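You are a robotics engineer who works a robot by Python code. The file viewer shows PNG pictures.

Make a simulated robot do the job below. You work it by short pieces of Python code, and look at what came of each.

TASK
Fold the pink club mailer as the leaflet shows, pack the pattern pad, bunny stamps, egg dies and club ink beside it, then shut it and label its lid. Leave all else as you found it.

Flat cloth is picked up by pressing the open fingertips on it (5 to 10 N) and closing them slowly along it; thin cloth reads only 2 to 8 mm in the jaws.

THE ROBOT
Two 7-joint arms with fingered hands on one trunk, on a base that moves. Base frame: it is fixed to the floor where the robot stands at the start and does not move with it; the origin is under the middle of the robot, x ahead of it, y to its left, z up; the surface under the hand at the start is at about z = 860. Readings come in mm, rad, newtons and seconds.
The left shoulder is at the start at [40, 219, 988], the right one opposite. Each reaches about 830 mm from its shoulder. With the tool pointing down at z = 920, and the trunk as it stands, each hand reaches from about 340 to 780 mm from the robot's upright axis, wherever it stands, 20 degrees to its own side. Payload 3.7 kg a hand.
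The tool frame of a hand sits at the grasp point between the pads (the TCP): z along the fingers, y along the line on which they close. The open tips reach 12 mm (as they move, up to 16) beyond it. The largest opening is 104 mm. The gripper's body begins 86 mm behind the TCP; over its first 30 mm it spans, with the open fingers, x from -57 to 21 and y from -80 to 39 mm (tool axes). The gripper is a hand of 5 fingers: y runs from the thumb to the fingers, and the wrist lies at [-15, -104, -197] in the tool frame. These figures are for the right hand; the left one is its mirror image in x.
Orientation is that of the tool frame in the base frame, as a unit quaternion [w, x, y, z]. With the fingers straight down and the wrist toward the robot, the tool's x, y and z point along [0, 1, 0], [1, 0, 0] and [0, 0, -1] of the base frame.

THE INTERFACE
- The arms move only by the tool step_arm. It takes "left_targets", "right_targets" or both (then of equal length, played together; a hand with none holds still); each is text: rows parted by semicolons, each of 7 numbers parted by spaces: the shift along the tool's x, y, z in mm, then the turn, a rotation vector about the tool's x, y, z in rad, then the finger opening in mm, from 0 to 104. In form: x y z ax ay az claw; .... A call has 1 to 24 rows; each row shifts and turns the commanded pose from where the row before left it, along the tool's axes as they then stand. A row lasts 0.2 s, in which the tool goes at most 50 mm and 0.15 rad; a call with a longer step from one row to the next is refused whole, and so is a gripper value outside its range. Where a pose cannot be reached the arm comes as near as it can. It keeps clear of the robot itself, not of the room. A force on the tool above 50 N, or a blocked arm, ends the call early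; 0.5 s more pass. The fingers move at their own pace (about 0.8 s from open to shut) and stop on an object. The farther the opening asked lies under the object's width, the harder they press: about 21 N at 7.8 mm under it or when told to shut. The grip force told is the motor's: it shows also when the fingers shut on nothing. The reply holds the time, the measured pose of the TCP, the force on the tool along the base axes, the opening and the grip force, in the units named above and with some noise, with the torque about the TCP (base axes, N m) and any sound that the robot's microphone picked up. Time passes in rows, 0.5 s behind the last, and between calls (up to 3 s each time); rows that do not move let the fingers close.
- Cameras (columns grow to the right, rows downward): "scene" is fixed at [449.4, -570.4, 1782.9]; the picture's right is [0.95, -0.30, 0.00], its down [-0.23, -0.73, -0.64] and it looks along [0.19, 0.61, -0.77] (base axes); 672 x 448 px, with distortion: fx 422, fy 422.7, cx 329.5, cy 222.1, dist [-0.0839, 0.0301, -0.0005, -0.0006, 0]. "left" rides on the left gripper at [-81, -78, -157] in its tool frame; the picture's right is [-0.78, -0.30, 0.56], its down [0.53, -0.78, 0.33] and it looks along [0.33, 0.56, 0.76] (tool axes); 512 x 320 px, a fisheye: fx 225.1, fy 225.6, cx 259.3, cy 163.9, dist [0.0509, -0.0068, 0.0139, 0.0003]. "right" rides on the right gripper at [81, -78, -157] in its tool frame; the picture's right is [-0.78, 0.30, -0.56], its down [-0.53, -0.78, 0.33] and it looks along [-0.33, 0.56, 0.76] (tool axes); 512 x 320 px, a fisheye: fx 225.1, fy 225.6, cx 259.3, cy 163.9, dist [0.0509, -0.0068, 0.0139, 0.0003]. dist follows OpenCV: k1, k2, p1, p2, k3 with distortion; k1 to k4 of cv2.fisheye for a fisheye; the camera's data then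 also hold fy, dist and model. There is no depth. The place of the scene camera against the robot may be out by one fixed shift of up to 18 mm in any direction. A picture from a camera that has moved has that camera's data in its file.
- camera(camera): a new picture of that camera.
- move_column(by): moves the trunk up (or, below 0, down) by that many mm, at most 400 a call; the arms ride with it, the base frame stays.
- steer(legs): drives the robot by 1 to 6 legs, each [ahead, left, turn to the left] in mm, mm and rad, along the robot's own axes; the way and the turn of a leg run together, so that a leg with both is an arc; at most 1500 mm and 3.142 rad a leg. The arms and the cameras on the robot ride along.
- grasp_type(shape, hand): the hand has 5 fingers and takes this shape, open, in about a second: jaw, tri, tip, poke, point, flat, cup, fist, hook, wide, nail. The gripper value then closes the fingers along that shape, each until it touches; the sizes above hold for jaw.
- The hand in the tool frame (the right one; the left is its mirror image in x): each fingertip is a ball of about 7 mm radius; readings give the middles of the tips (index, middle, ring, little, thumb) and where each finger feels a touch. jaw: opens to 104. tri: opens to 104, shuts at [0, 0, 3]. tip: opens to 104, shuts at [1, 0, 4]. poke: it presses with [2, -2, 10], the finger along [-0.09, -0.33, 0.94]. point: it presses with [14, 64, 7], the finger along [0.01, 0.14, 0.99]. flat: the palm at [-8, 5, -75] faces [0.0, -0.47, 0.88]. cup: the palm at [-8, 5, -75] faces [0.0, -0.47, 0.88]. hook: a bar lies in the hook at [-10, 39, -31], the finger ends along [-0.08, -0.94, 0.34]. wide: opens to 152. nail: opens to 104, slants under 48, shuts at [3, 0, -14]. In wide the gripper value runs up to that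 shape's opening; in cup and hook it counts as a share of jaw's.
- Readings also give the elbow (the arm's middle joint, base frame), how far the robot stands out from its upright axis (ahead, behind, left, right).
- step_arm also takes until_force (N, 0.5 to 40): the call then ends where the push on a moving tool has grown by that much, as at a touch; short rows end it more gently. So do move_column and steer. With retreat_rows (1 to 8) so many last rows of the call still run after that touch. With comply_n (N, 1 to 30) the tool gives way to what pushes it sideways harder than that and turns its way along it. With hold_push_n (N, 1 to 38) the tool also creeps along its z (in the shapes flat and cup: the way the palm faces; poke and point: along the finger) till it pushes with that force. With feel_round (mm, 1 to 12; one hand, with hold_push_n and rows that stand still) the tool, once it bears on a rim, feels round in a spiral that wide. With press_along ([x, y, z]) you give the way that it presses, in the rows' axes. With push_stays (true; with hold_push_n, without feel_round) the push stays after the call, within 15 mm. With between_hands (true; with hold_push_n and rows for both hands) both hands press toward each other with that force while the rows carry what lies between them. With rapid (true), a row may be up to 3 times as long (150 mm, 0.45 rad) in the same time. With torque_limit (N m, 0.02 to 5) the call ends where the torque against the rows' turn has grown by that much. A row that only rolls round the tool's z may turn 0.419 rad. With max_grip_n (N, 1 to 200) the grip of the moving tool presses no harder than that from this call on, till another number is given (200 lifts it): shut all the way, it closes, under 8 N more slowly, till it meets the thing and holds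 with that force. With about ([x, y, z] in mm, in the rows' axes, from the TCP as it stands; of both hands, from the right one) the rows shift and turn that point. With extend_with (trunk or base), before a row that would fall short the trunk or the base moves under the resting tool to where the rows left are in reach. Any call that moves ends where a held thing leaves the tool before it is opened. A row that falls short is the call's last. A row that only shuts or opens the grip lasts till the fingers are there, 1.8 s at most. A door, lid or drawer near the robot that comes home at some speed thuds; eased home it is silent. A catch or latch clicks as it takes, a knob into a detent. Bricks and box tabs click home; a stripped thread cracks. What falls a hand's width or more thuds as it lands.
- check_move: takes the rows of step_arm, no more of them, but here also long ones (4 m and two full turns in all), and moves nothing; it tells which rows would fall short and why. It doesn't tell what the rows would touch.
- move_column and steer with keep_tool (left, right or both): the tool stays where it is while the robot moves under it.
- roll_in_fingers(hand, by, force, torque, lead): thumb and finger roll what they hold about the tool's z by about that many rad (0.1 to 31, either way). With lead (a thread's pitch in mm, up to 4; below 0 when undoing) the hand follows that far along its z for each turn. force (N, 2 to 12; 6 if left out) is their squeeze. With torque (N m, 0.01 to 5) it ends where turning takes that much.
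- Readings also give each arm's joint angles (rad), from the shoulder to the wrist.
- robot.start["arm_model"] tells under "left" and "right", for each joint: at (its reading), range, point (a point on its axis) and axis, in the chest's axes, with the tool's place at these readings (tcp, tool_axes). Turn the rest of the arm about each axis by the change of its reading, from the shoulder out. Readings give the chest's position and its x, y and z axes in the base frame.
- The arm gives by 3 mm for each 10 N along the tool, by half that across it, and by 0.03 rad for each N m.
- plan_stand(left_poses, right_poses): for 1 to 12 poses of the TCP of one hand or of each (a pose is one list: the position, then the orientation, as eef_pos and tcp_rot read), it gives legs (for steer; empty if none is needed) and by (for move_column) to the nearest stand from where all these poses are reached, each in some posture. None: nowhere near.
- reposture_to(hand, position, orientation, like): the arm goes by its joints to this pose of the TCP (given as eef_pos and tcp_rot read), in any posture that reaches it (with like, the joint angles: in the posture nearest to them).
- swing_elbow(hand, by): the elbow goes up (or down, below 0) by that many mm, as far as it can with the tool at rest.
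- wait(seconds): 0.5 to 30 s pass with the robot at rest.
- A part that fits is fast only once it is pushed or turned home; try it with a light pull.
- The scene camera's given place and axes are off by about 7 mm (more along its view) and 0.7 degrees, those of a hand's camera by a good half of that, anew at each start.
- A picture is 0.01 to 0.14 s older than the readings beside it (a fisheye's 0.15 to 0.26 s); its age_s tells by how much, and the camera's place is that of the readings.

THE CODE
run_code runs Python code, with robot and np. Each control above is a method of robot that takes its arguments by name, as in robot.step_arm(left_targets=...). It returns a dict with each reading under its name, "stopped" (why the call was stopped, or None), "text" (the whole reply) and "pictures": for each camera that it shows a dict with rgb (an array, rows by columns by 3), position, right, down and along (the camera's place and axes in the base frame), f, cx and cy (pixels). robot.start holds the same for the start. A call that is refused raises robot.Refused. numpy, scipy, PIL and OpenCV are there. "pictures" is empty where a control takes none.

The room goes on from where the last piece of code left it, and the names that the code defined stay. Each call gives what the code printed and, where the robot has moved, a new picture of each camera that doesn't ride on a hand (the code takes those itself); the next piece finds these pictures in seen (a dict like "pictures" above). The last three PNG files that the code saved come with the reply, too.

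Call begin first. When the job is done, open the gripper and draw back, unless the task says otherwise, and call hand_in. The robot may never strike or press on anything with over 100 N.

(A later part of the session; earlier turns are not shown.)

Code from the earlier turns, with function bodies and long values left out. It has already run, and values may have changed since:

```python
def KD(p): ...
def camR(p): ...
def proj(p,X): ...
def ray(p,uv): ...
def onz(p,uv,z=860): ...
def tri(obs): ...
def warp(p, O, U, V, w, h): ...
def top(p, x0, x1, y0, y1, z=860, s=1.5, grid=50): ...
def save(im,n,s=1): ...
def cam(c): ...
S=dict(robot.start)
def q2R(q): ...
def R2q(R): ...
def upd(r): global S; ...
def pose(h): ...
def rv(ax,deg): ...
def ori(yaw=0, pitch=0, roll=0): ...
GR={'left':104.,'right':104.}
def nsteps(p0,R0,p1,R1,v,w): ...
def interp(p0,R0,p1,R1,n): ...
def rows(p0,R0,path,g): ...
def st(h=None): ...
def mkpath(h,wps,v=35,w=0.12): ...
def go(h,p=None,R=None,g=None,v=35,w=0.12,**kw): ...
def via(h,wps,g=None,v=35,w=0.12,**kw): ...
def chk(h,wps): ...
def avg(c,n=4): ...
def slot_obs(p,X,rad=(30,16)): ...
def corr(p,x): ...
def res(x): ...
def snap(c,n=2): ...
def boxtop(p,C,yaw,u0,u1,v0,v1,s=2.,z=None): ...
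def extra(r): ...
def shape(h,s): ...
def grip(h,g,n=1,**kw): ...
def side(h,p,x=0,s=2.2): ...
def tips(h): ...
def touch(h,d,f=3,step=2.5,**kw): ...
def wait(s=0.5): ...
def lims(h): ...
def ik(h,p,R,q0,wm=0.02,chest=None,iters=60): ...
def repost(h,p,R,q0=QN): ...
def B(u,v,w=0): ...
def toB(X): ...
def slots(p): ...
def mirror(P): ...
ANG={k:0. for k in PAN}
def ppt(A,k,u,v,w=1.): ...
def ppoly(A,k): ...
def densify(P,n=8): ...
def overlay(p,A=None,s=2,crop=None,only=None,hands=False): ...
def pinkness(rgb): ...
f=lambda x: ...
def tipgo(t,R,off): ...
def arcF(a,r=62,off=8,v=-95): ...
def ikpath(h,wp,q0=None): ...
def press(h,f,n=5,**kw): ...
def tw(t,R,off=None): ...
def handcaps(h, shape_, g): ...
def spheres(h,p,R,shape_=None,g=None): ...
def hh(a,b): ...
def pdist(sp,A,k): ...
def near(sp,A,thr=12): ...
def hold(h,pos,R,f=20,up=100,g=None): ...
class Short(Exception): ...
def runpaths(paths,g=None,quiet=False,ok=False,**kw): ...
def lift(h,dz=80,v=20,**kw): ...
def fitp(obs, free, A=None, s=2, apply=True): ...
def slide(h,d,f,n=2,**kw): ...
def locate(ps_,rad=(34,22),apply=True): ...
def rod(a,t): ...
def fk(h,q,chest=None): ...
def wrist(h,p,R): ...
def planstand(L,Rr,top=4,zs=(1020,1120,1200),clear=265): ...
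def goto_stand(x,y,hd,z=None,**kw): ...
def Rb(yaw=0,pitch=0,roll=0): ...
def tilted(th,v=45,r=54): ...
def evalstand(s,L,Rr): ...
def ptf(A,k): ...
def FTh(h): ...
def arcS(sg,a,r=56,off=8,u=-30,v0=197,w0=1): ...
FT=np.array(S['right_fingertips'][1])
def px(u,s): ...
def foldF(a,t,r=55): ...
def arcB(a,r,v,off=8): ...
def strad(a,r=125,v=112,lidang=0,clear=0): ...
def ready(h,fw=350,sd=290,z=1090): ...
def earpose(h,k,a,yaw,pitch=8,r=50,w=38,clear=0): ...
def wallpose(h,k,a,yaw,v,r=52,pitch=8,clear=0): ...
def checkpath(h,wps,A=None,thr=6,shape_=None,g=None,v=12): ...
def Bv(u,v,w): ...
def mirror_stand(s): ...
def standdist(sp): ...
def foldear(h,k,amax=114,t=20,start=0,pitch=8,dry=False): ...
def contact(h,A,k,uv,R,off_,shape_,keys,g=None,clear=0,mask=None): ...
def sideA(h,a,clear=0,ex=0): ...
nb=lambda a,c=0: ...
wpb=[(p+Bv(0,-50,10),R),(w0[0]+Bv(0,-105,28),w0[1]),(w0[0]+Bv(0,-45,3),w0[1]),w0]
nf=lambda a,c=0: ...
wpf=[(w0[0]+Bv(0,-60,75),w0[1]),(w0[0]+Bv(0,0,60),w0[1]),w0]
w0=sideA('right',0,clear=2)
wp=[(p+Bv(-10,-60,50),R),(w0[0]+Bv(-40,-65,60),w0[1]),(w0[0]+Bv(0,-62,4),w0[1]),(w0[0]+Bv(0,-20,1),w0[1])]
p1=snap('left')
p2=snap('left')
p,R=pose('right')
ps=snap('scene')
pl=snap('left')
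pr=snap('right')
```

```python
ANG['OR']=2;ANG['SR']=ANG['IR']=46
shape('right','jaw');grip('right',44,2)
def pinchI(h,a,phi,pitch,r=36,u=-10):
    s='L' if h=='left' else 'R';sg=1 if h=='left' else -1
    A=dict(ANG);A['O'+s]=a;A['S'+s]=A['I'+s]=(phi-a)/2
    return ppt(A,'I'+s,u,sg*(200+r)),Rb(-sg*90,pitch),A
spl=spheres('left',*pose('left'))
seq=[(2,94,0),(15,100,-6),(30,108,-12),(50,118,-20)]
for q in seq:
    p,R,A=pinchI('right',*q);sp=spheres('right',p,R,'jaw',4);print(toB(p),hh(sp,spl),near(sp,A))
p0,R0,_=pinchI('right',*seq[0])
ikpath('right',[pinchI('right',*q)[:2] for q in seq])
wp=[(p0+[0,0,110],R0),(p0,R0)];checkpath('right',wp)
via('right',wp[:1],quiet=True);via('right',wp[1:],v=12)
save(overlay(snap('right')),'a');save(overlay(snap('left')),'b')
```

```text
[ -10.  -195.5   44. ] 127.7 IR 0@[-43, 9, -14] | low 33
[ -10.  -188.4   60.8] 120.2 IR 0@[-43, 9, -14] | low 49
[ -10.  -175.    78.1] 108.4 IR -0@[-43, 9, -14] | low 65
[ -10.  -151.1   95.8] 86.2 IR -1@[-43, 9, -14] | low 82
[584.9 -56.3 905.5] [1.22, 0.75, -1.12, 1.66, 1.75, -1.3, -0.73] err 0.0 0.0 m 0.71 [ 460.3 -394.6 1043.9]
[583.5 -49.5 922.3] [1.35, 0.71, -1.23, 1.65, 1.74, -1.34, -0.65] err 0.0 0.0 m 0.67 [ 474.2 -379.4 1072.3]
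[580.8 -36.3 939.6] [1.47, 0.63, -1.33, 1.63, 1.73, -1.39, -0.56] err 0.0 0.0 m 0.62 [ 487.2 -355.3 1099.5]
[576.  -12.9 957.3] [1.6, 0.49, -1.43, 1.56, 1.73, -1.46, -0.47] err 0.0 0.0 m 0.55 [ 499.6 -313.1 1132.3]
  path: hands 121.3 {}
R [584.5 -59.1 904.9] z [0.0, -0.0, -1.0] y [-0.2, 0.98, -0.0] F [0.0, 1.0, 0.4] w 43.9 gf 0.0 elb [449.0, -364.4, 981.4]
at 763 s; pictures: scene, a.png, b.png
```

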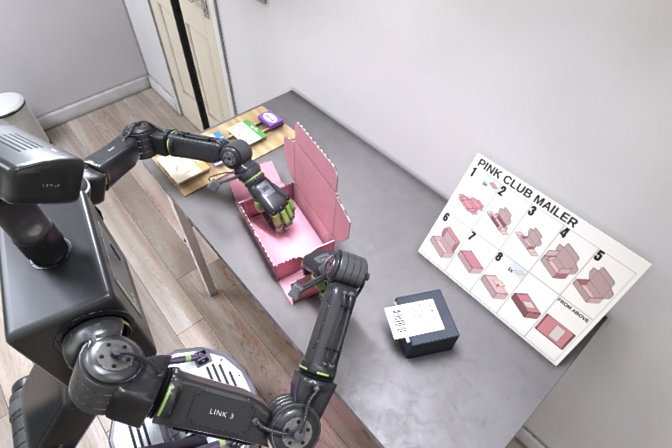

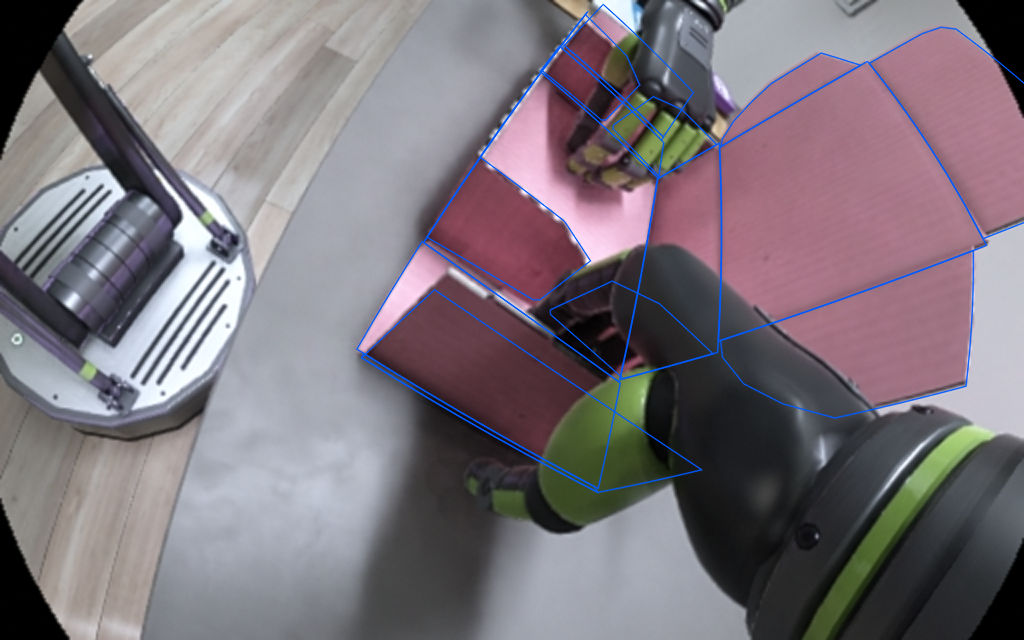

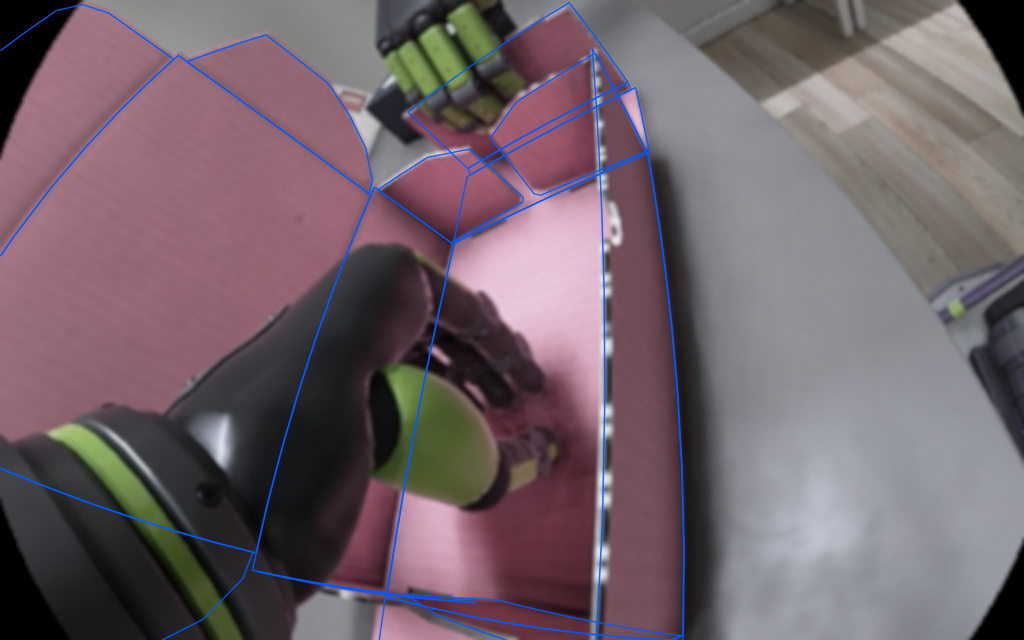

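```python
grip('right',0,2,max_grip_n=10);st('right')
via('right',[pinchI('right',*q)[:2] for q in seq[1:3]],v=5,w=0.04);wait();st('right')
via('right',[pinchI('right',*q)[:2] for q in seq[3:]],v=5,w=0.04);wait();st('right')
A=pinchI('right',*seq[-1])[2]
save(overlay(snap('right'),A),'a');save(overlay(snap('left'),A),'b')
```

```text
R [583.7 -59.3 903.6] z [0.0, -0.0, -1.0] y [-0.2, 0.98, -0.0] F [-0.5, 0.3, -0.1] w 0.2 gf 9.8 elb [449.0, -364.7, 982.7]
R [581.3 -36.7 941.4] z [0.04, -0.2, -0.98] y [-0.19, 0.96, -0.21] F [-0.3, 1.3, -2.9] w 0.2 gf 10.0 elb [475.8, -317.4, 1017.5]
R [581.3 -36.8 941.4] z [0.04, -0.2, -0.98] y [-0.19, 0.96, -0.21] F [-0.8, 0.4, -2.4] w 0.2 gf 10.1 elb [475.8, -317.4, 1017.5]
R [575.1 -14.  957.3] z [0.08, -0.33, -0.94] y [-0.19, 0.92, -0.34] F [-0.1, -0.8, -3.3] w 0.2 gf 9.9 elb [498.2, -284.4, 1052.0]
R [575.2 -13.9 957.3] z [0.08, -0.33, -0.94] y [-0.19, 0.92, -0.34] F [-0.4, -0.6, -2.6] w 0.2 gf 9.8 elb [498.2, -284.4, 1052.0]
at 771 s; pictures: scene, a.png, b.png
```

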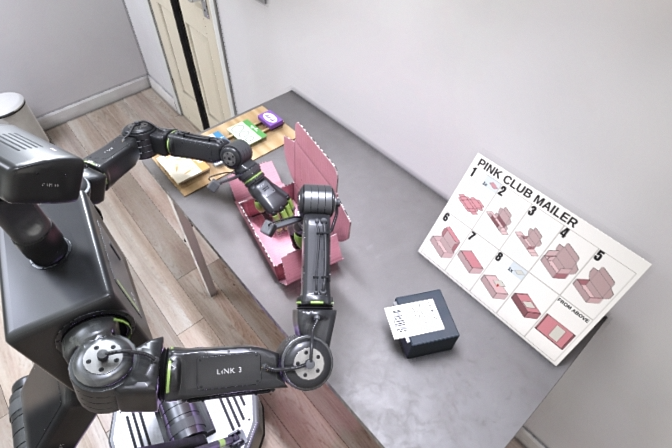

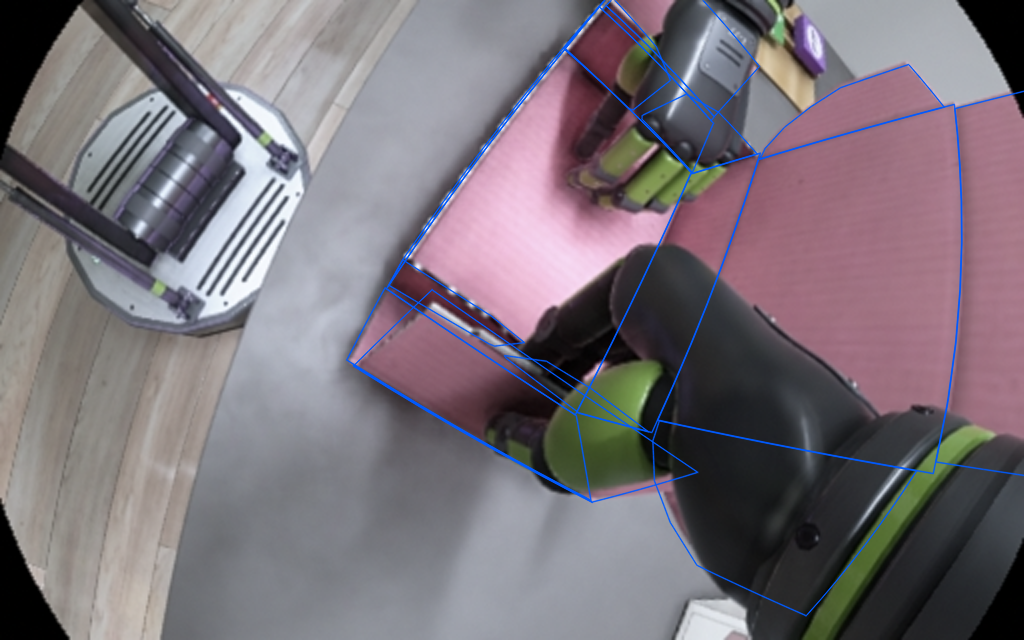

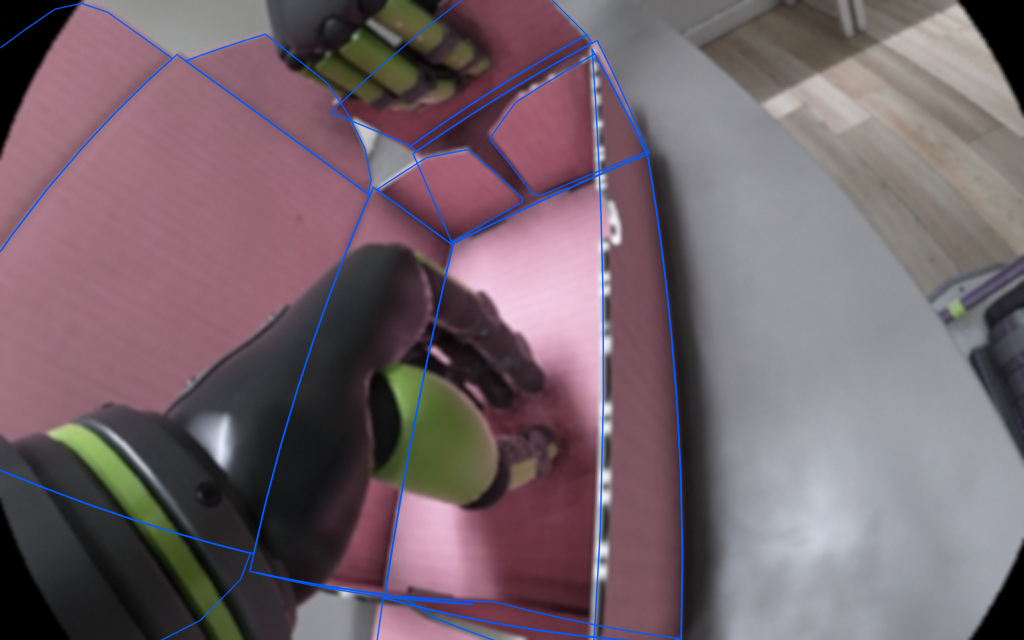

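```python
seq2=[(65,122,-24),(78,126,-27),(89,130,-30)]
for q in seq2:
    p,R,A=pinchI('right',*q);sp=spheres('right',p,R,'jaw',4);print(toB(p),hh(sp,spl),near(sp,A))
via('right',[pinchI('right',*q)[:2] for q in seq2],v=5,w=0.04);wait(20);st('right')
save(overlay(snap('left'),A),'a')
via('right',[pinchI('right',*q)[:2] for q in [(78,126,-27),(68,124,-26)]],v=5,w=0.04)
grip('right',50,3,max_grip_n=200)
p,R=pose('right');go('right',p-R[:,2]*60,R,v=10,ok='lift')
go('right',B(-10,-200,190),Rb(90,10),quiet=True);wait()
ANG['OR']=66;ANG['SR']=ANG['IR']=32
pr=snap('right');pl=snap('left')
save(overlay(pr),'b');save(overlay(pl),'c')
```

```text
[ -10.  -131.5  105. ] 68.0 IR -1@[-43, 9, -14] | low 91
[ -10.  -112.6  108.9] 49.9 IR -1@[-43, 9, -14] | low 94
[-10.  -95.7 108.7] 32.8 IR -1@[-43, 9, -14] | low 94
R [566.9  42.9 970.4] z [0.09, -0.49, -0.87] y [-0.18, 0.85, -0.5] F [-0.3, -2.5, -1.5] w 0.2 gf 10.1 elb [503.9, -221.4, 1112.8]
R [566.5  42.9 970.5] z [0.1, -0.49, -0.87] y [-0.18, 0.85, -0.5] F [0.9, -1.6, -1.9] w 0.2 gf 9.6 elb [503.9, -221.4, 1112.8]
R [570.4  10.3 968.1] z [0.09, -0.43, -0.9] y [-0.17, 0.88, -0.44] F [1.6, 0.2, 1.4] w 0.2 gf 9.7 elb [507.2, -259.4, 1099.6]
R [ 565.4   36.5 1021. ] z [0.09, -0.44, -0.9] y [-0.17, 0.88, -0.44] F [-0.7, -0.7, -0.2] w 48.5 gf 0.2 elb [507.6, -229.8, 1134.0]
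at 802 s; pictures: scene, a.png, b.png, c.png
```

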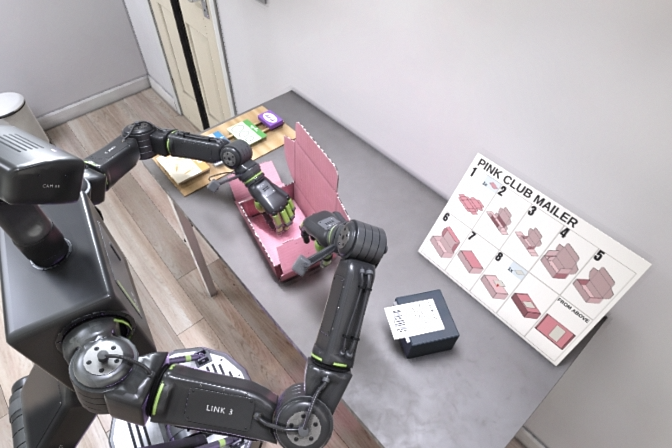

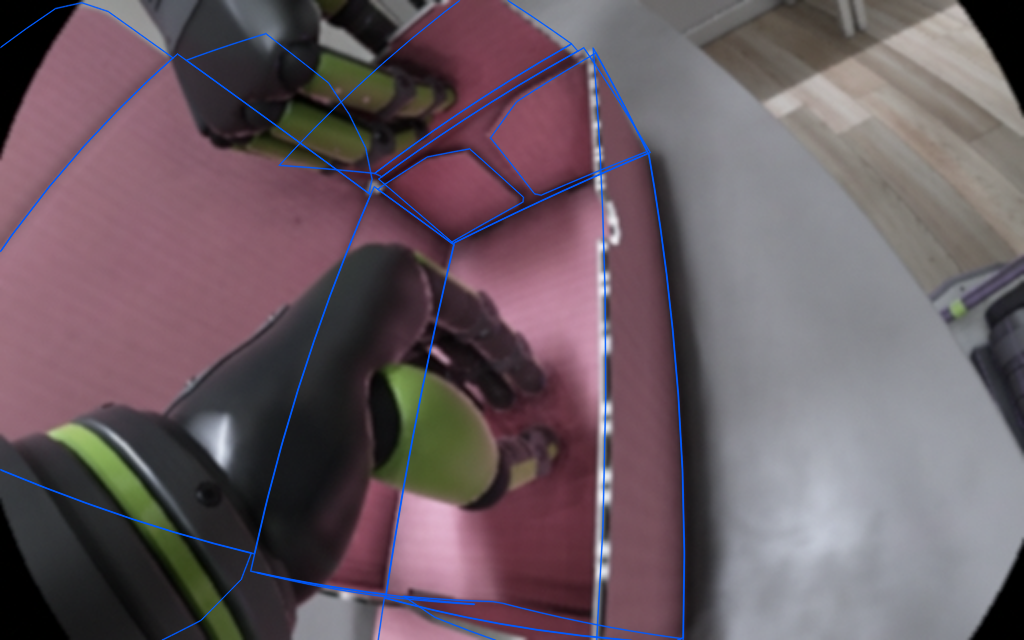

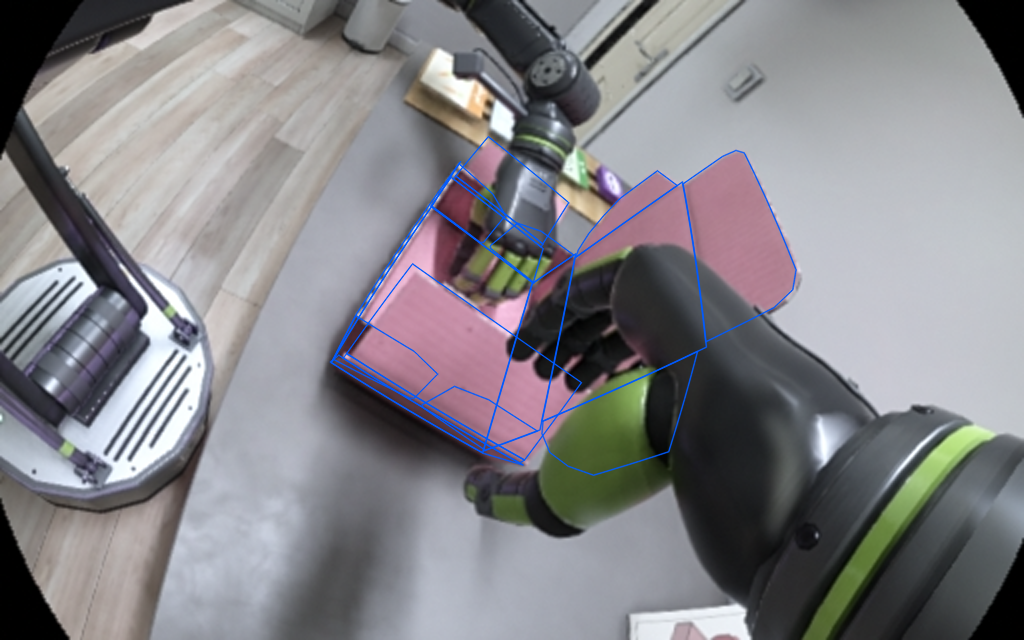

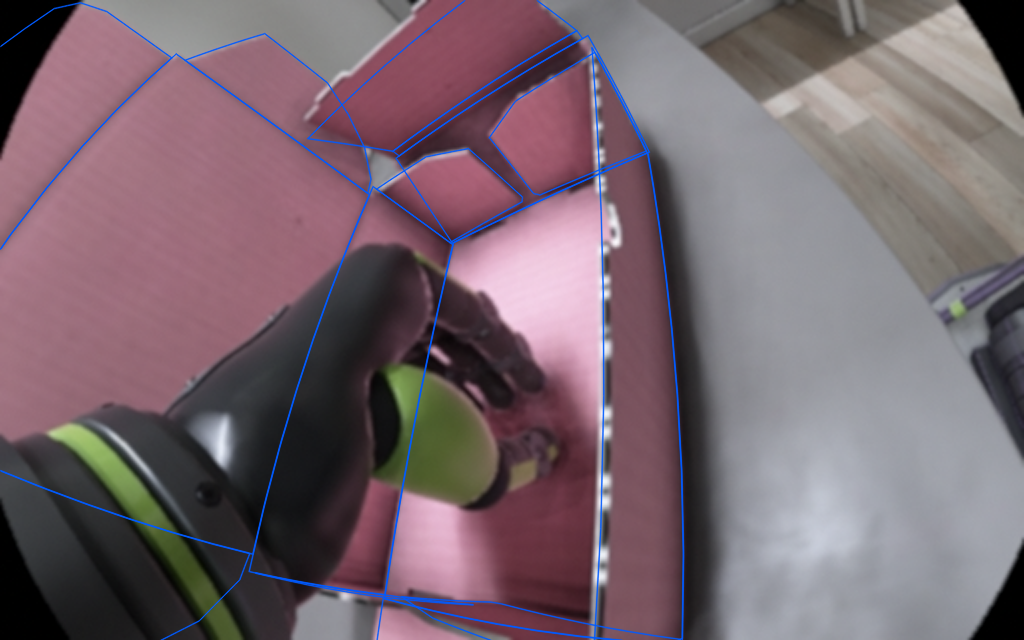

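```python
ANG['OR']=68;ANG['SR']=ANG['IR']=28
def rollpose(h,phi,a=90,r=52,wt=None,u=-10,extra_g=0,tclear=0):
    s='L' if h=='left' else 'R';sg=1 if h=='left' else -1
    A=dict(ANG);A['O'+s]=a;bc=phi-a;A['S'+s]=A['I'+s]=bc/2
    wt=np.interp(phi,[146,180,210,240,270],[54,51,45,36,28]) if wt is None else wt
    T=toB(ppt(A,'O'+s,u,sg*(119.5+wt),1-8.4-tclear));Fp=toB(ppt(A,'I'+s,u,sg*(200+r),1-8.2))
    d=Fp-T;sp_=np.linalg.norm(d);pitch=np.degrees(np.arctan2(d[2],-sg*d[1]));g=min(104,sp_-14.6+extra_g)
    R=Rb(-sg*90,pitch);p=B(*T)-R@np.array([0,-(g/2+7.3),3.2])
    return p,R,g,A,pitch
spl=spheres('left',*pose('left'))
plan=[rollpose('right',146,extra_g=60)]+[rollpose('right',f) for f in (146,165,180,195,210,225,240,255,270)]
p0,R0,g0,A0,_=plan[0]
for p,R,g,A,pt in plan:
    sp=spheres('right',p,R,'jaw',g);print(toB(p),'g %.0f pitch %.0f'%(g,pt),hh(sp,spl),near(sp,A,8),round(standdist(sp)))
pa=p0+Bv(0,-28,-8)
print('start',near(spheres('right',pa,R0,'jaw',104),ANG,25))
wp=[(pa+Bv(0,-50,70),R0),(pa+Bv(0,-12,15),R0),(pa,R0)];checkpath('right',wp,shape_='jaw',g=104);ikpath('right',wp+[plan[5][:2],plan[-1][:2]])
```

```text
[-10.  -93.2 103.2] g 104 pitch 51 62.2 FR 7@[0, -59, 2]; OR 1@[0, -59, 2] | low 48 51
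[ -10.  -105.5   87.8] g 65 pitch 51 70.5 FR 7@[0, -40, 2]; OR 1@[0, -40, 2]; IR 0@[6, 39, 3] | low 48 40
[-10.  -99.8  80. ] g 63 pitch 39 56.4 FR 6@[0, -39, 2]; OR 1@[0, -39, 2]; IR -0@[-11, 38, 3] | low 46 68
[-10.  -97.1  72.8] g 59 pitch 29 48.3 FR 6@[0, -37, 2]; OR 1@[0, -37, 2]; IR -0@[6, 37, 3] | low 45 92
[-10.  -96.3  64.3] g 55 pitch 21 42.8 FR 6@[0, -35, 3]; OR 0@[0, -35, 3]; IR -0@[6, 35, 4] | low 42 113
[-10.  -97.2  55.9] g 50 pitch 12 37.8 FR 6@[0, -32, 3]; OR 0@[0, -32, 3]; SR 7@[2, -36, -26]; IR -0@[6, 32, 4] | low 39 133
[-10.  -99.9  47.3] g 42 pitch 5 35.6 FR 6@[0, -29, 3]; OR 0@[0, -29, 3]; SR 6@[3, -34, -31]; IR -0@[6, 28, 4] | low 35 148
[ -10.  -104.2   39.8] g 33 pitch -1 33.5 FR 6@[0, -24, 3]; OR 0@[0, -24, 3]; SR 5@[3, -32, -35]; IR -0@[-11, 23, 4] | low 29 161
[ -10.  -109.6   33.8] g 21 pitch -8 34.7 FR 6@[0, -19, 3]; OR 1@[0, -19, 3]; SR 4@[3, -30, -35]; IR -0@[-11, 18, 4] | low 21 171
[ -10.  -115.8   29.4] g 9 pitch -14 39.8 FR 0@[6, 11, 4]; BR 2@[-11, 11, 4]; OR 1@[0, -12, 3]; SR 3@[4, -28, -40]; IR -0@[6, 11, 4] | low 16 179
start OR 8@[0, -59, 2]; SR 12@[1, -55, -12]; IR 11@[-43, 59, -15] | low 40
  path: hands 82.3 {'OR': 8, 'SR': 12, 'IR': 11}
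[ 580.   -32.5 1026.7] [0.71, 0.56, -0.29, 1.61, 2.09, -1.31, -0.97] err 0.0 0.0 m 0.7 [ 412.2 -363.6  925.2]
[572.5   4.7 971.7] [0.63, 0.49, -0.36, 1.59, 2.04, -1.24, -1.08] err 0.0 0.0 m 0.77 [ 398.2 -346.3  901.6]
[570.1  16.5 956.7] [0.61, 0.47, -0.38, 1.58, 2.02, -1.22, -1.11] err 0.0 0.0 m 0.79 [ 395.  -340.2  895.9]
[565.3  39.9 917.4] [1.12, 0.58, -1.03, 1.64, 1.72, -1.17, -0.67] err 0.0 0.0 m 0.84 [ 471.  -345.1 1009.6]
[569.   21.7 890.9] [1.4, 0.47, -1.37, 1.57, 1.6, -1.33, -0.48] err 0.0 0.0 m 0.68 [ 498.6 -304.6 1074.8]
at 802 s; pictures: none, as the robot has not moved
```

```python
def viag(h,wps,v=4,w=0.04,**kw):
    p0,R0=pose(h);g0=GR[h];pa=[];gs=[];last=g0
    for p1,R1,g1 in wps:
        n=nsteps(p0,R0,p1,R1,v,w);pa+=interp(p0,R0,p1,R1,n)
        for i in range(1,n+1):
            g=g0+(g1-g0)*i/n
            if abs(g-last)>=3.6: last=g
            gs.append(last)
        p0,R0,g0=p1,R1,g1
    return runpaths({h:pa},{h:gs},**kw)
via('right',wp[:1],g=104,quiet=True);via('right',wp[1:],v=12,quiet=True)
go('right',p0,R0,v=4)
pA=snap('left')
viag('right',[rollpose('right',f)[:3] for f in (146,165,180)]);wait();st('right');print(toB(tips('right')),S.get('right_touch'))
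save(overlay(pA,plan[0][3]),'a');save(overlay(snap('left'),rollpose('right',180)[3]),'b');save(overlay(snap('right'),rollpose('right',180)[3]),'c')
```

```text
R [564.2  43.5 961.8] z [-0.15, 0.76, -0.63] y [-0.13, 0.62, 0.78] F [0.4, -0.7, -0.4] w 103.7 gf 0.1 elb [412.9, -354.7, 917.0]
R [564.7  42.6 935.3] z [-0.1, 0.48, -0.87] y [-0.17, 0.86, 0.49] F [0.1, -0.4, 0.2] w 77.8 gf 4.8 elb [444.7, -361.4, 965.6]
R [564.7  42.5 935.4] z [-0.1, 0.48, -0.87] y [-0.17, 0.86, 0.49] F [0.4, -0.6, 0.1] w 76.2 gf 5.1 elb [444.7, -361.4, 965.6]
[[ -16.2  -55.9   90.5]
 [   1.3  -54.2   92.3]
 [  17.7  -60.2   93.6]
 [  32.2  -63.1  104.7]
 [ -10.3 -127.3   51. ]] [[5.2, 39.9, 9.7], None, None, None, [0.3, -34.6, 8.4]]
at 812 s; pictures: scene, a.png, b.png, c.png
```

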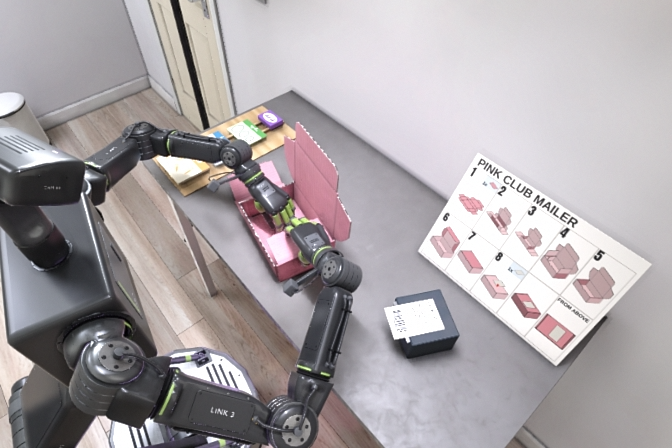

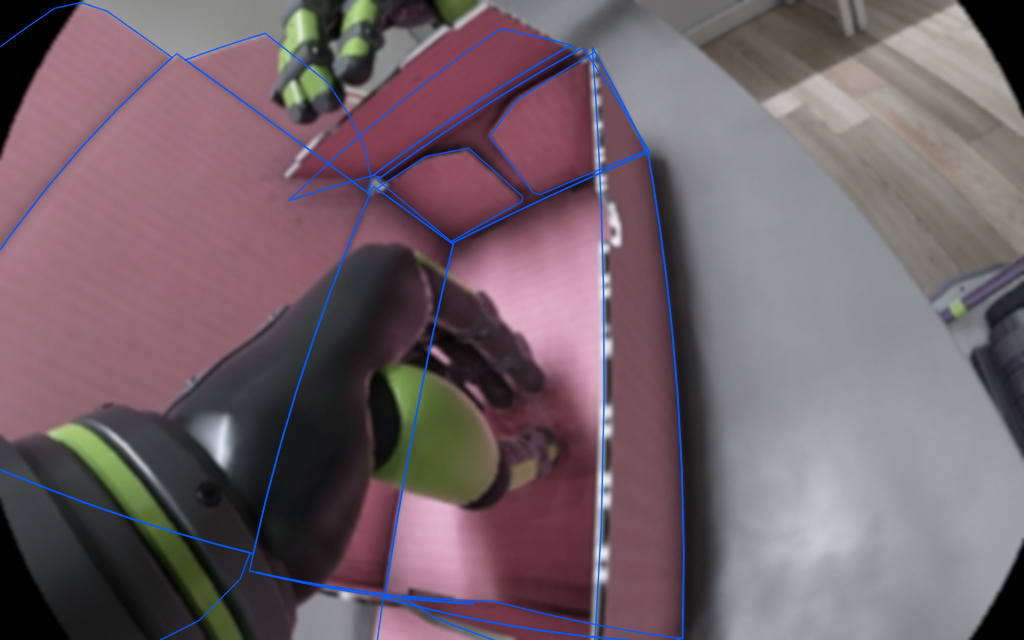

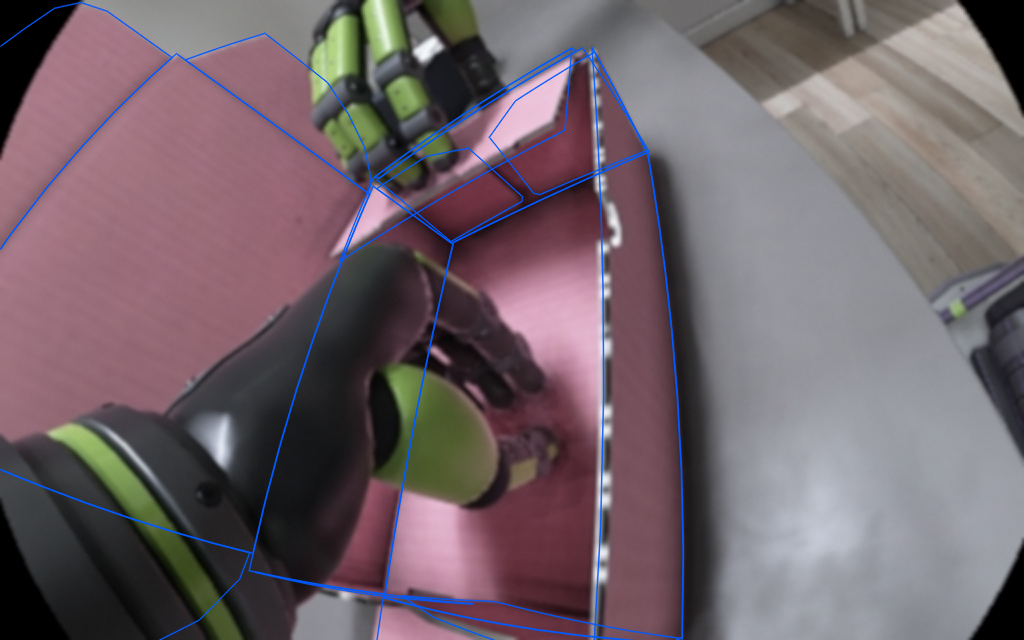

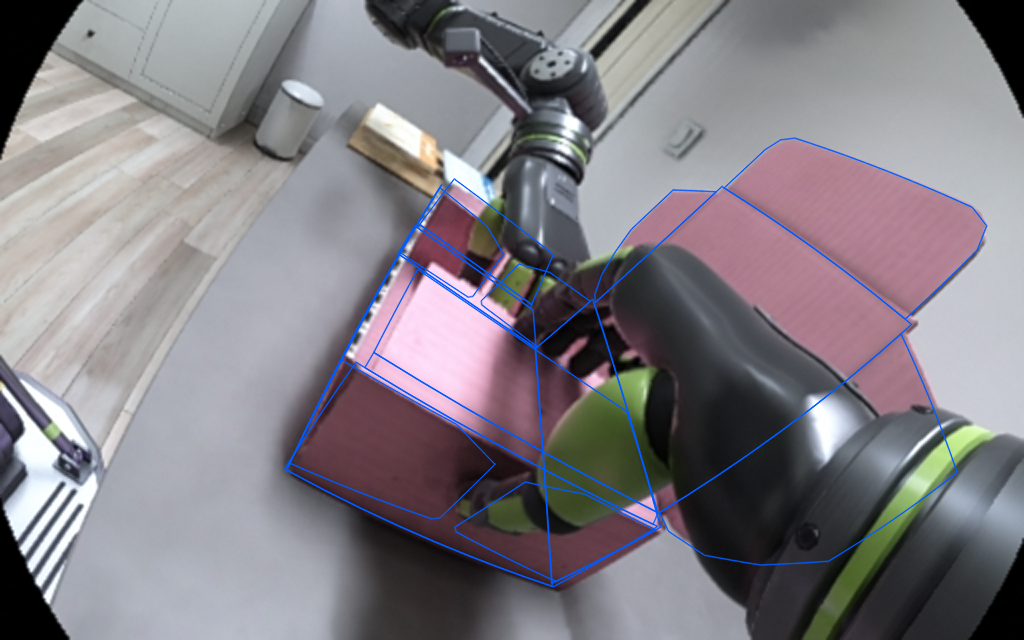

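```python
def rep(h):
    st(h);print(toB(tips(h))[[0,1,2,4]].round(1).tolist(),S.get(h+'_touch'))
viag('right',[rollpose('right',f,r=50)[:3] for f in (195,210)]);wait();rep('right')
pA=snap('left')
viag('right',[rollpose('right',f,r=50)[:3] for f in (225,)]);wait();rep('right')
save(overlay(pA,rollpose('right',210)[3]),'a');save(overlay(snap('left'),rollpose('right',225)[3]),'b');save(snap('right')['rgb'],'c',2)
```

```text
R [566.4  37.4 918.4] z [-0.04, 0.23, -0.97] y [-0.2, 0.95, 0.23] F [-1.0, -0.5, 2.6] w 45.2 gf 2.0 elb [467.9, -342.5, 994.9]
R [566.6  37.7 918.1] z [-0.04, 0.23, -0.97] y [-0.2, 0.95, 0.23] F [-0.9, -1.3, 2.8] w 46.1 gf 0.6 elb [467.9, -342.5, 994.9]
[[-14.4, -69.8, 60.0], [1.5, -68.7, 59.5], [17.4, -74.5, 62.7], [-9.2, -129.1, 46.9]] [[6.4, 25.7, 8.8], [-12.6, 29.2, 12.6], None, None, [0.5, -24.5, 4.8]]
R [563.4  35.9 911.5] z [-0.02, 0.12, -0.99] y [-0.2, 0.97, 0.12] F [0.1, -0.5, 2.7] w 41.0 gf 1.5 elb [473.5, -335.5, 1008.5]
R [564.5  37.9 910.4] z [-0.02, 0.12, -0.99] y [-0.2, 0.97, 0.12] F [-0.4, 0.1, 3.1] w 41.8 gf 0.2 elb [475.8, -335.4, 1011.4]
[[-17.6, -70.6, 48.3], [-0.1, -70.1, 48.3], [15.9, -74.2, 52.1], [-11.7, -128.3, 42.8]] [[5.6, 24.0, 7.6], [-12.9, 26.5, 11.6], [-26.7, 20.1, 5.8], None, [0.2, -21.6, 4.0]]
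at 816 s; pictures: scene, a.png, b.png, c.png
```

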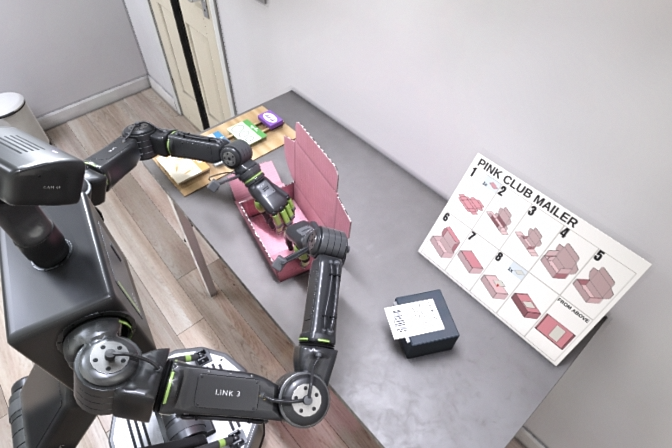

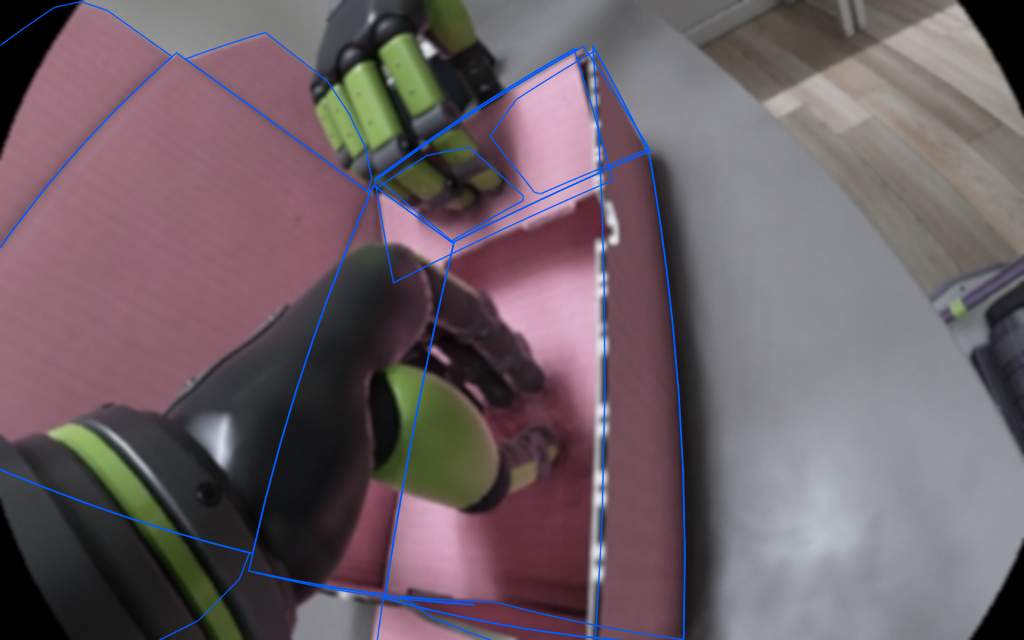

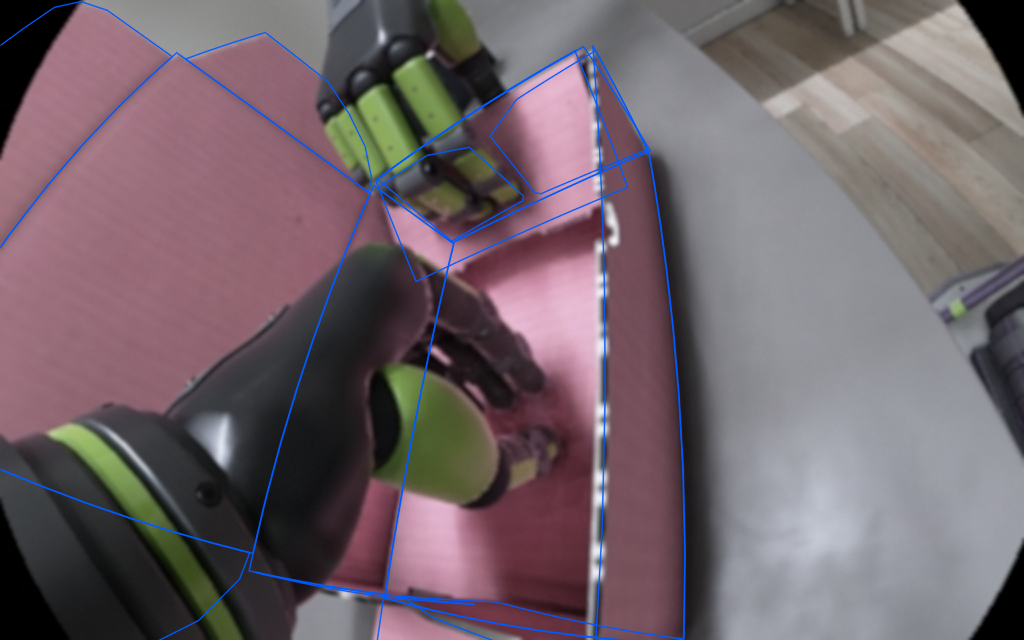

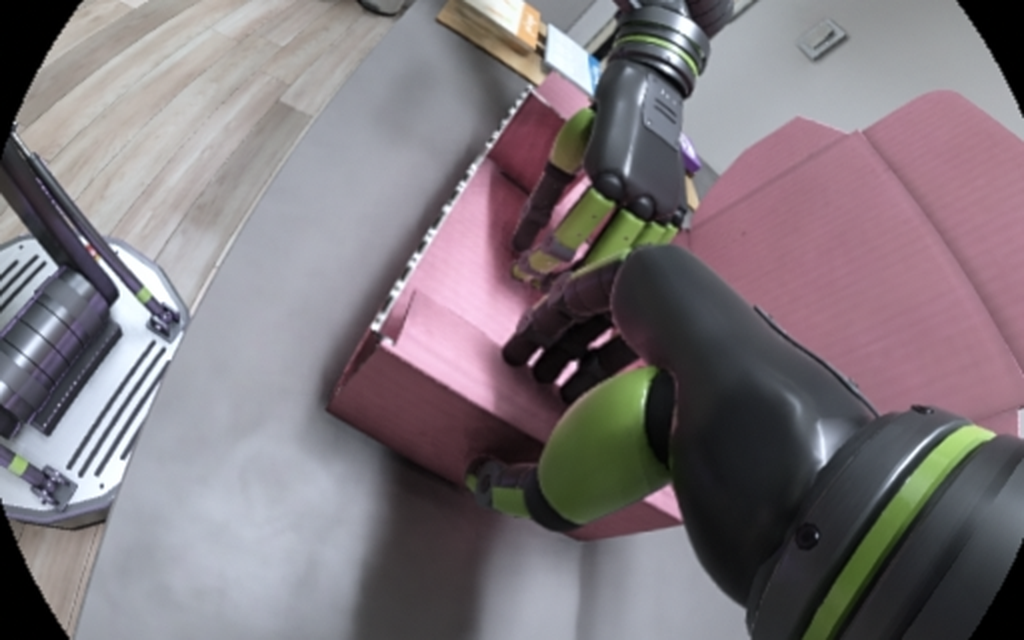

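```python
def endpose(h,gap,w,pitch=0,u=-10):
    sg=1 if h=='left' else -1;R=Rb(-sg*90,pitch)
    return B(u,sg*(127.9-gap/2-7.3),w)-R@np.array([0,0,3.2]),R,gap
viag('right',[rollpose('right',240,r=50)[:3],endpose('right',21,30)]);wait();rep('right')
save(overlay(snap('left'),rollpose('right',255)[3]),'a')
viag('right',[endpose('right',14,27)]);wait();rep('right')
viag('right',[endpose('right',9,26)]);wait();rep('right')
r=grip('right',0,4);rep('right');print([l for l in r['text'].split('\n') if 'sound' in l or 'click' in l])
save(overlay(snap('left'),rollpose('right',270)[3]),'b');save(snap('right')['rgb'],'c',2)
```

```text
R [567.7  25.6 894.6] z [-0.01, 0.0, -1.0] y [-0.2, 0.98, 0.0] F [0.0, -2.1, 4.6] w 28.9 gf 12.4 elb [475.4, -329.5, 1016.6]
R [567.6  25.6 895.1] z [-0.01, 0.0, -1.0] y [-0.2, 0.98, 0.0] F [0.0, -0.4, 5.5] w 24.6 gf 5.9 elb [475.4, -329.5, 1016.6]
[[-16.0, -93.7, 29.1], [0.4, -92.5, 31.0], [17.3, -93.0, 34.4], [-10.8, -127.8, 31.8]] [[6.4, 14.2, 5.7], [-12.1, 13.1, 5.2], None, None, [0.2, -10.5, 2.4]]
R [567.8  26.4 893.8] z [-0.0, 0.01, -1.0] y [-0.2, 0.98, 0.01] F [-2.3, -1.1, 7.4] w 23.4 gf 21.3 elb [475.7, -328.2, 1016.0]
R [568.   26.7 894.1] z [0.0, 0.01, -1.0] y [-0.2, 0.98, 0.01] F [-2.9, -1.2, 7.3] w 21.8 gf 21.6 elb [475.7, -328.2, 1016.0]
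[[-17.5, -93.9, 28.9], [1.4, -91.8, 28.9], [17.0, -93.4, 33.9], [-11.3, -127.4, 30.7]] [[6.7, 12.9, 4.7], [-11.1, 13.2, 4.8], [-26.9, 11.5, 1.0], None, [1.8, -10.6, 0.9]]
R [567.7  25.5 894.5] z [0.0, 0.0, -1.0] y [-0.2, 0.98, 0.0] F [-3.0, 5.3, 11.7] w 21.8 gf 20.8 elb [479.2, -329.7, 1015.1]
R [567.4  25.4 894.5] z [0.0, 0.0, -1.0] y [-0.2, 0.98, 0.0] F [-3.4, 6.5, 13.0] w 21.8 gf 20.9 elb [479.2, -329.7, 1015.1]
[[-16.3, -93.5, 29.7], [0.4, -92.0, 30.0], [16.3, -93.5, 32.8], [-10.7, -126.9, 30.8]] [[4.2, 14.0, 4.5], [-11.9, 14.7, 4.0], [-27.9, 13.5, 0.7], None, [-0.1, -10.1, 1.4]]
R [567.5  25.4 894.6] z [0.0, 0.0, -1.0] y [-0.2, 0.98, 0.0] F [-2.7, 6.3, 11.9] w 21.7 gf 21.1 elb [479.2, -329.7, 1015.1]
[[-16.2, -93.5, 29.8], [0.5, -92.0, 30.1], [16.4, -93.5, 32.9], [-10.6, -126.9, 30.9]] [[5.6, 14.3, 4.1], [-11.1, 14.6, 5.2], [-27.0, 13.0, 1.2], None, [-0.2, -10.4, 1.8]]
[]
at 822 s; pictures: scene, a.png, b.png, c.png
```

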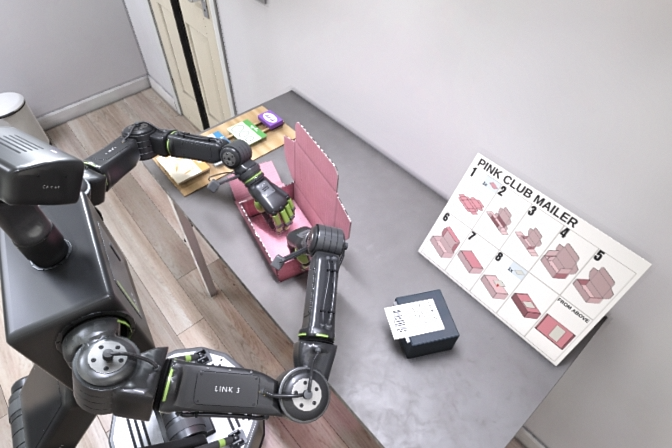

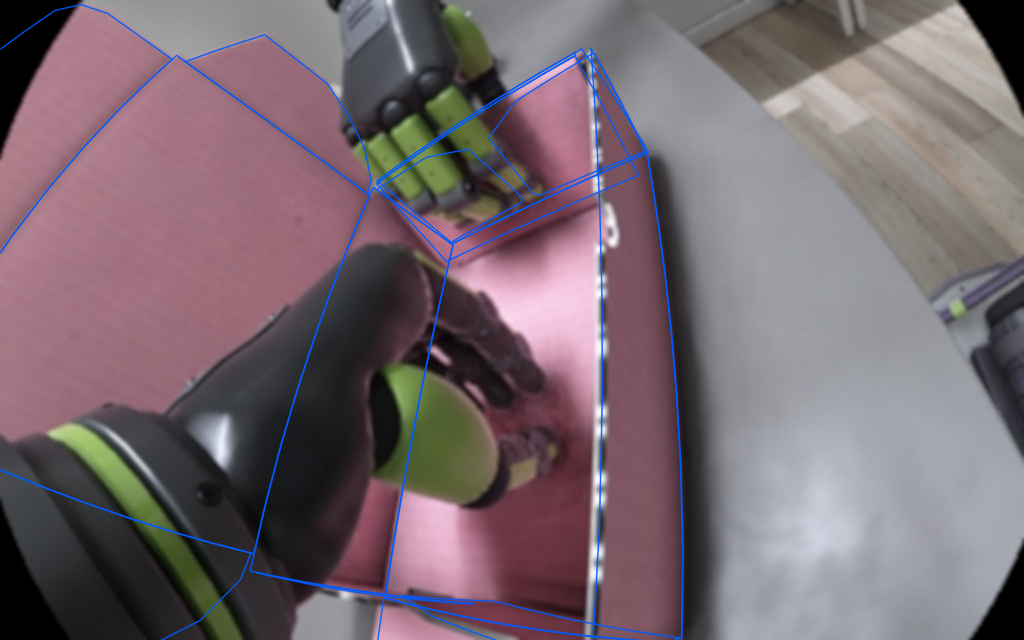

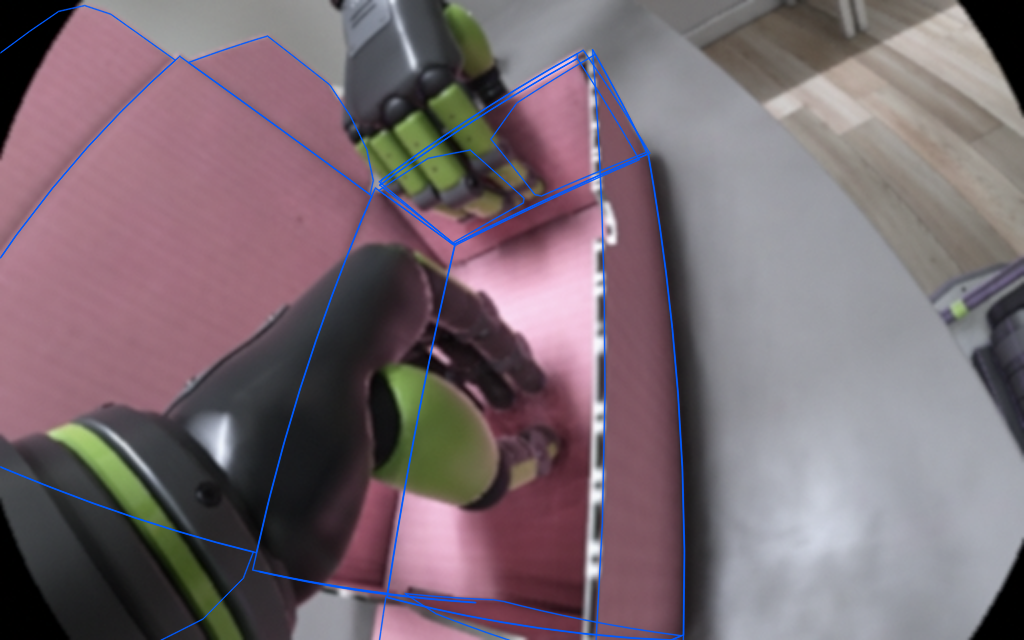

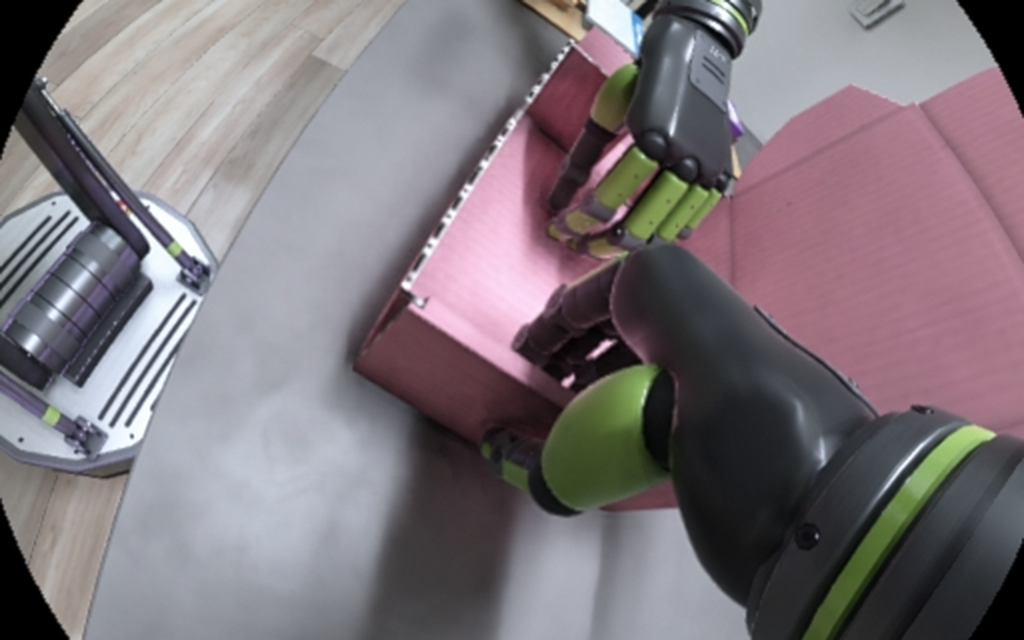

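```python
def nudge(h,d=(0,0,0),rot=None,n=3,**kw):
    p,R=pose(h);R1=R if rot is None else rot@R
    r=runpaths({h:interp(p,R,p+Bv(*d),R1,n)+[(p+Bv(*d),R1)]*2},quiet=True,ok='lift',**kw);return r
for d in [(0,1,2.5),(0,0,2),(0,0,2)]:
    nudge('right',d);rep('right');print(S['left_contact_force'])
save(snap('left',4)['rgb'][0:160,150:350],'a',5);save(snap('right',4)['rgb'][100:280,150:370],'b',5)
```

```text
R [567.6  25.4 894.7] z [0.0, 0.0, -1.0] y [-0.2, 0.98, 0.0] F [-2.6, 5.3, 9.5] w 21.4 gf 21.0 elb [479.2, -329.7, 1015.1]
[[-16.9, -93.4, 29.2], [0.2, -93.7, 30.6], [16.5, -93.6, 32.9], [-10.5, -126.9, 31.1]] [[5.8, 14.1, 5.3], [-11.1, 13.8, 5.4], [-27.4, 13.1, 0.8], None, [-0.1, -9.7, 1.7]]
[0.1, 0.5, 20.7]
R [567.7  25.2 895. ] z [-0.0, -0.0, -1.0] y [-0.2, 0.98, -0.0] F [-3.0, 4.8, 6.5] w 21.3 gf 21.0 elb [477.8, -331.2, 1019.1]
[[-16.8, -93.6, 29.5], [0.3, -93.9, 30.8], [16.6, -93.8, 33.1], [-10.6, -126.2, 31.5]] [[5.8, 14.0, 5.2], [-10.4, 13.6, 5.4], [-27.4, 13.5, 0.6], None, [-0.8, -9.7, 2.0]]
[-0.4, 0.5, 19.5]
R [567.2  24.  894.3] z [-0.01, -0.0, -1.0] y [-0.2, 0.98, -0.0] F [-2.5, 6.4, 1.8] w 21.1 gf 20.9 elb [477.8, -331.2, 1019.1]
[[-17.6, -94.7, 28.8], [-0.5, -95.0, 30.1], [15.8, -94.8, 32.3], [-11.3, -127.3, 30.8]] [[5.9, 13.7, 5.1], [-11.2, 13.9, 5.4], [-26.1, 12.6, 1.3], None, [0.2, -8.9, 1.9]]
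[0.6, -1.6, 18.4]
at 826 s; pictures: scene, a.png, b.png
```

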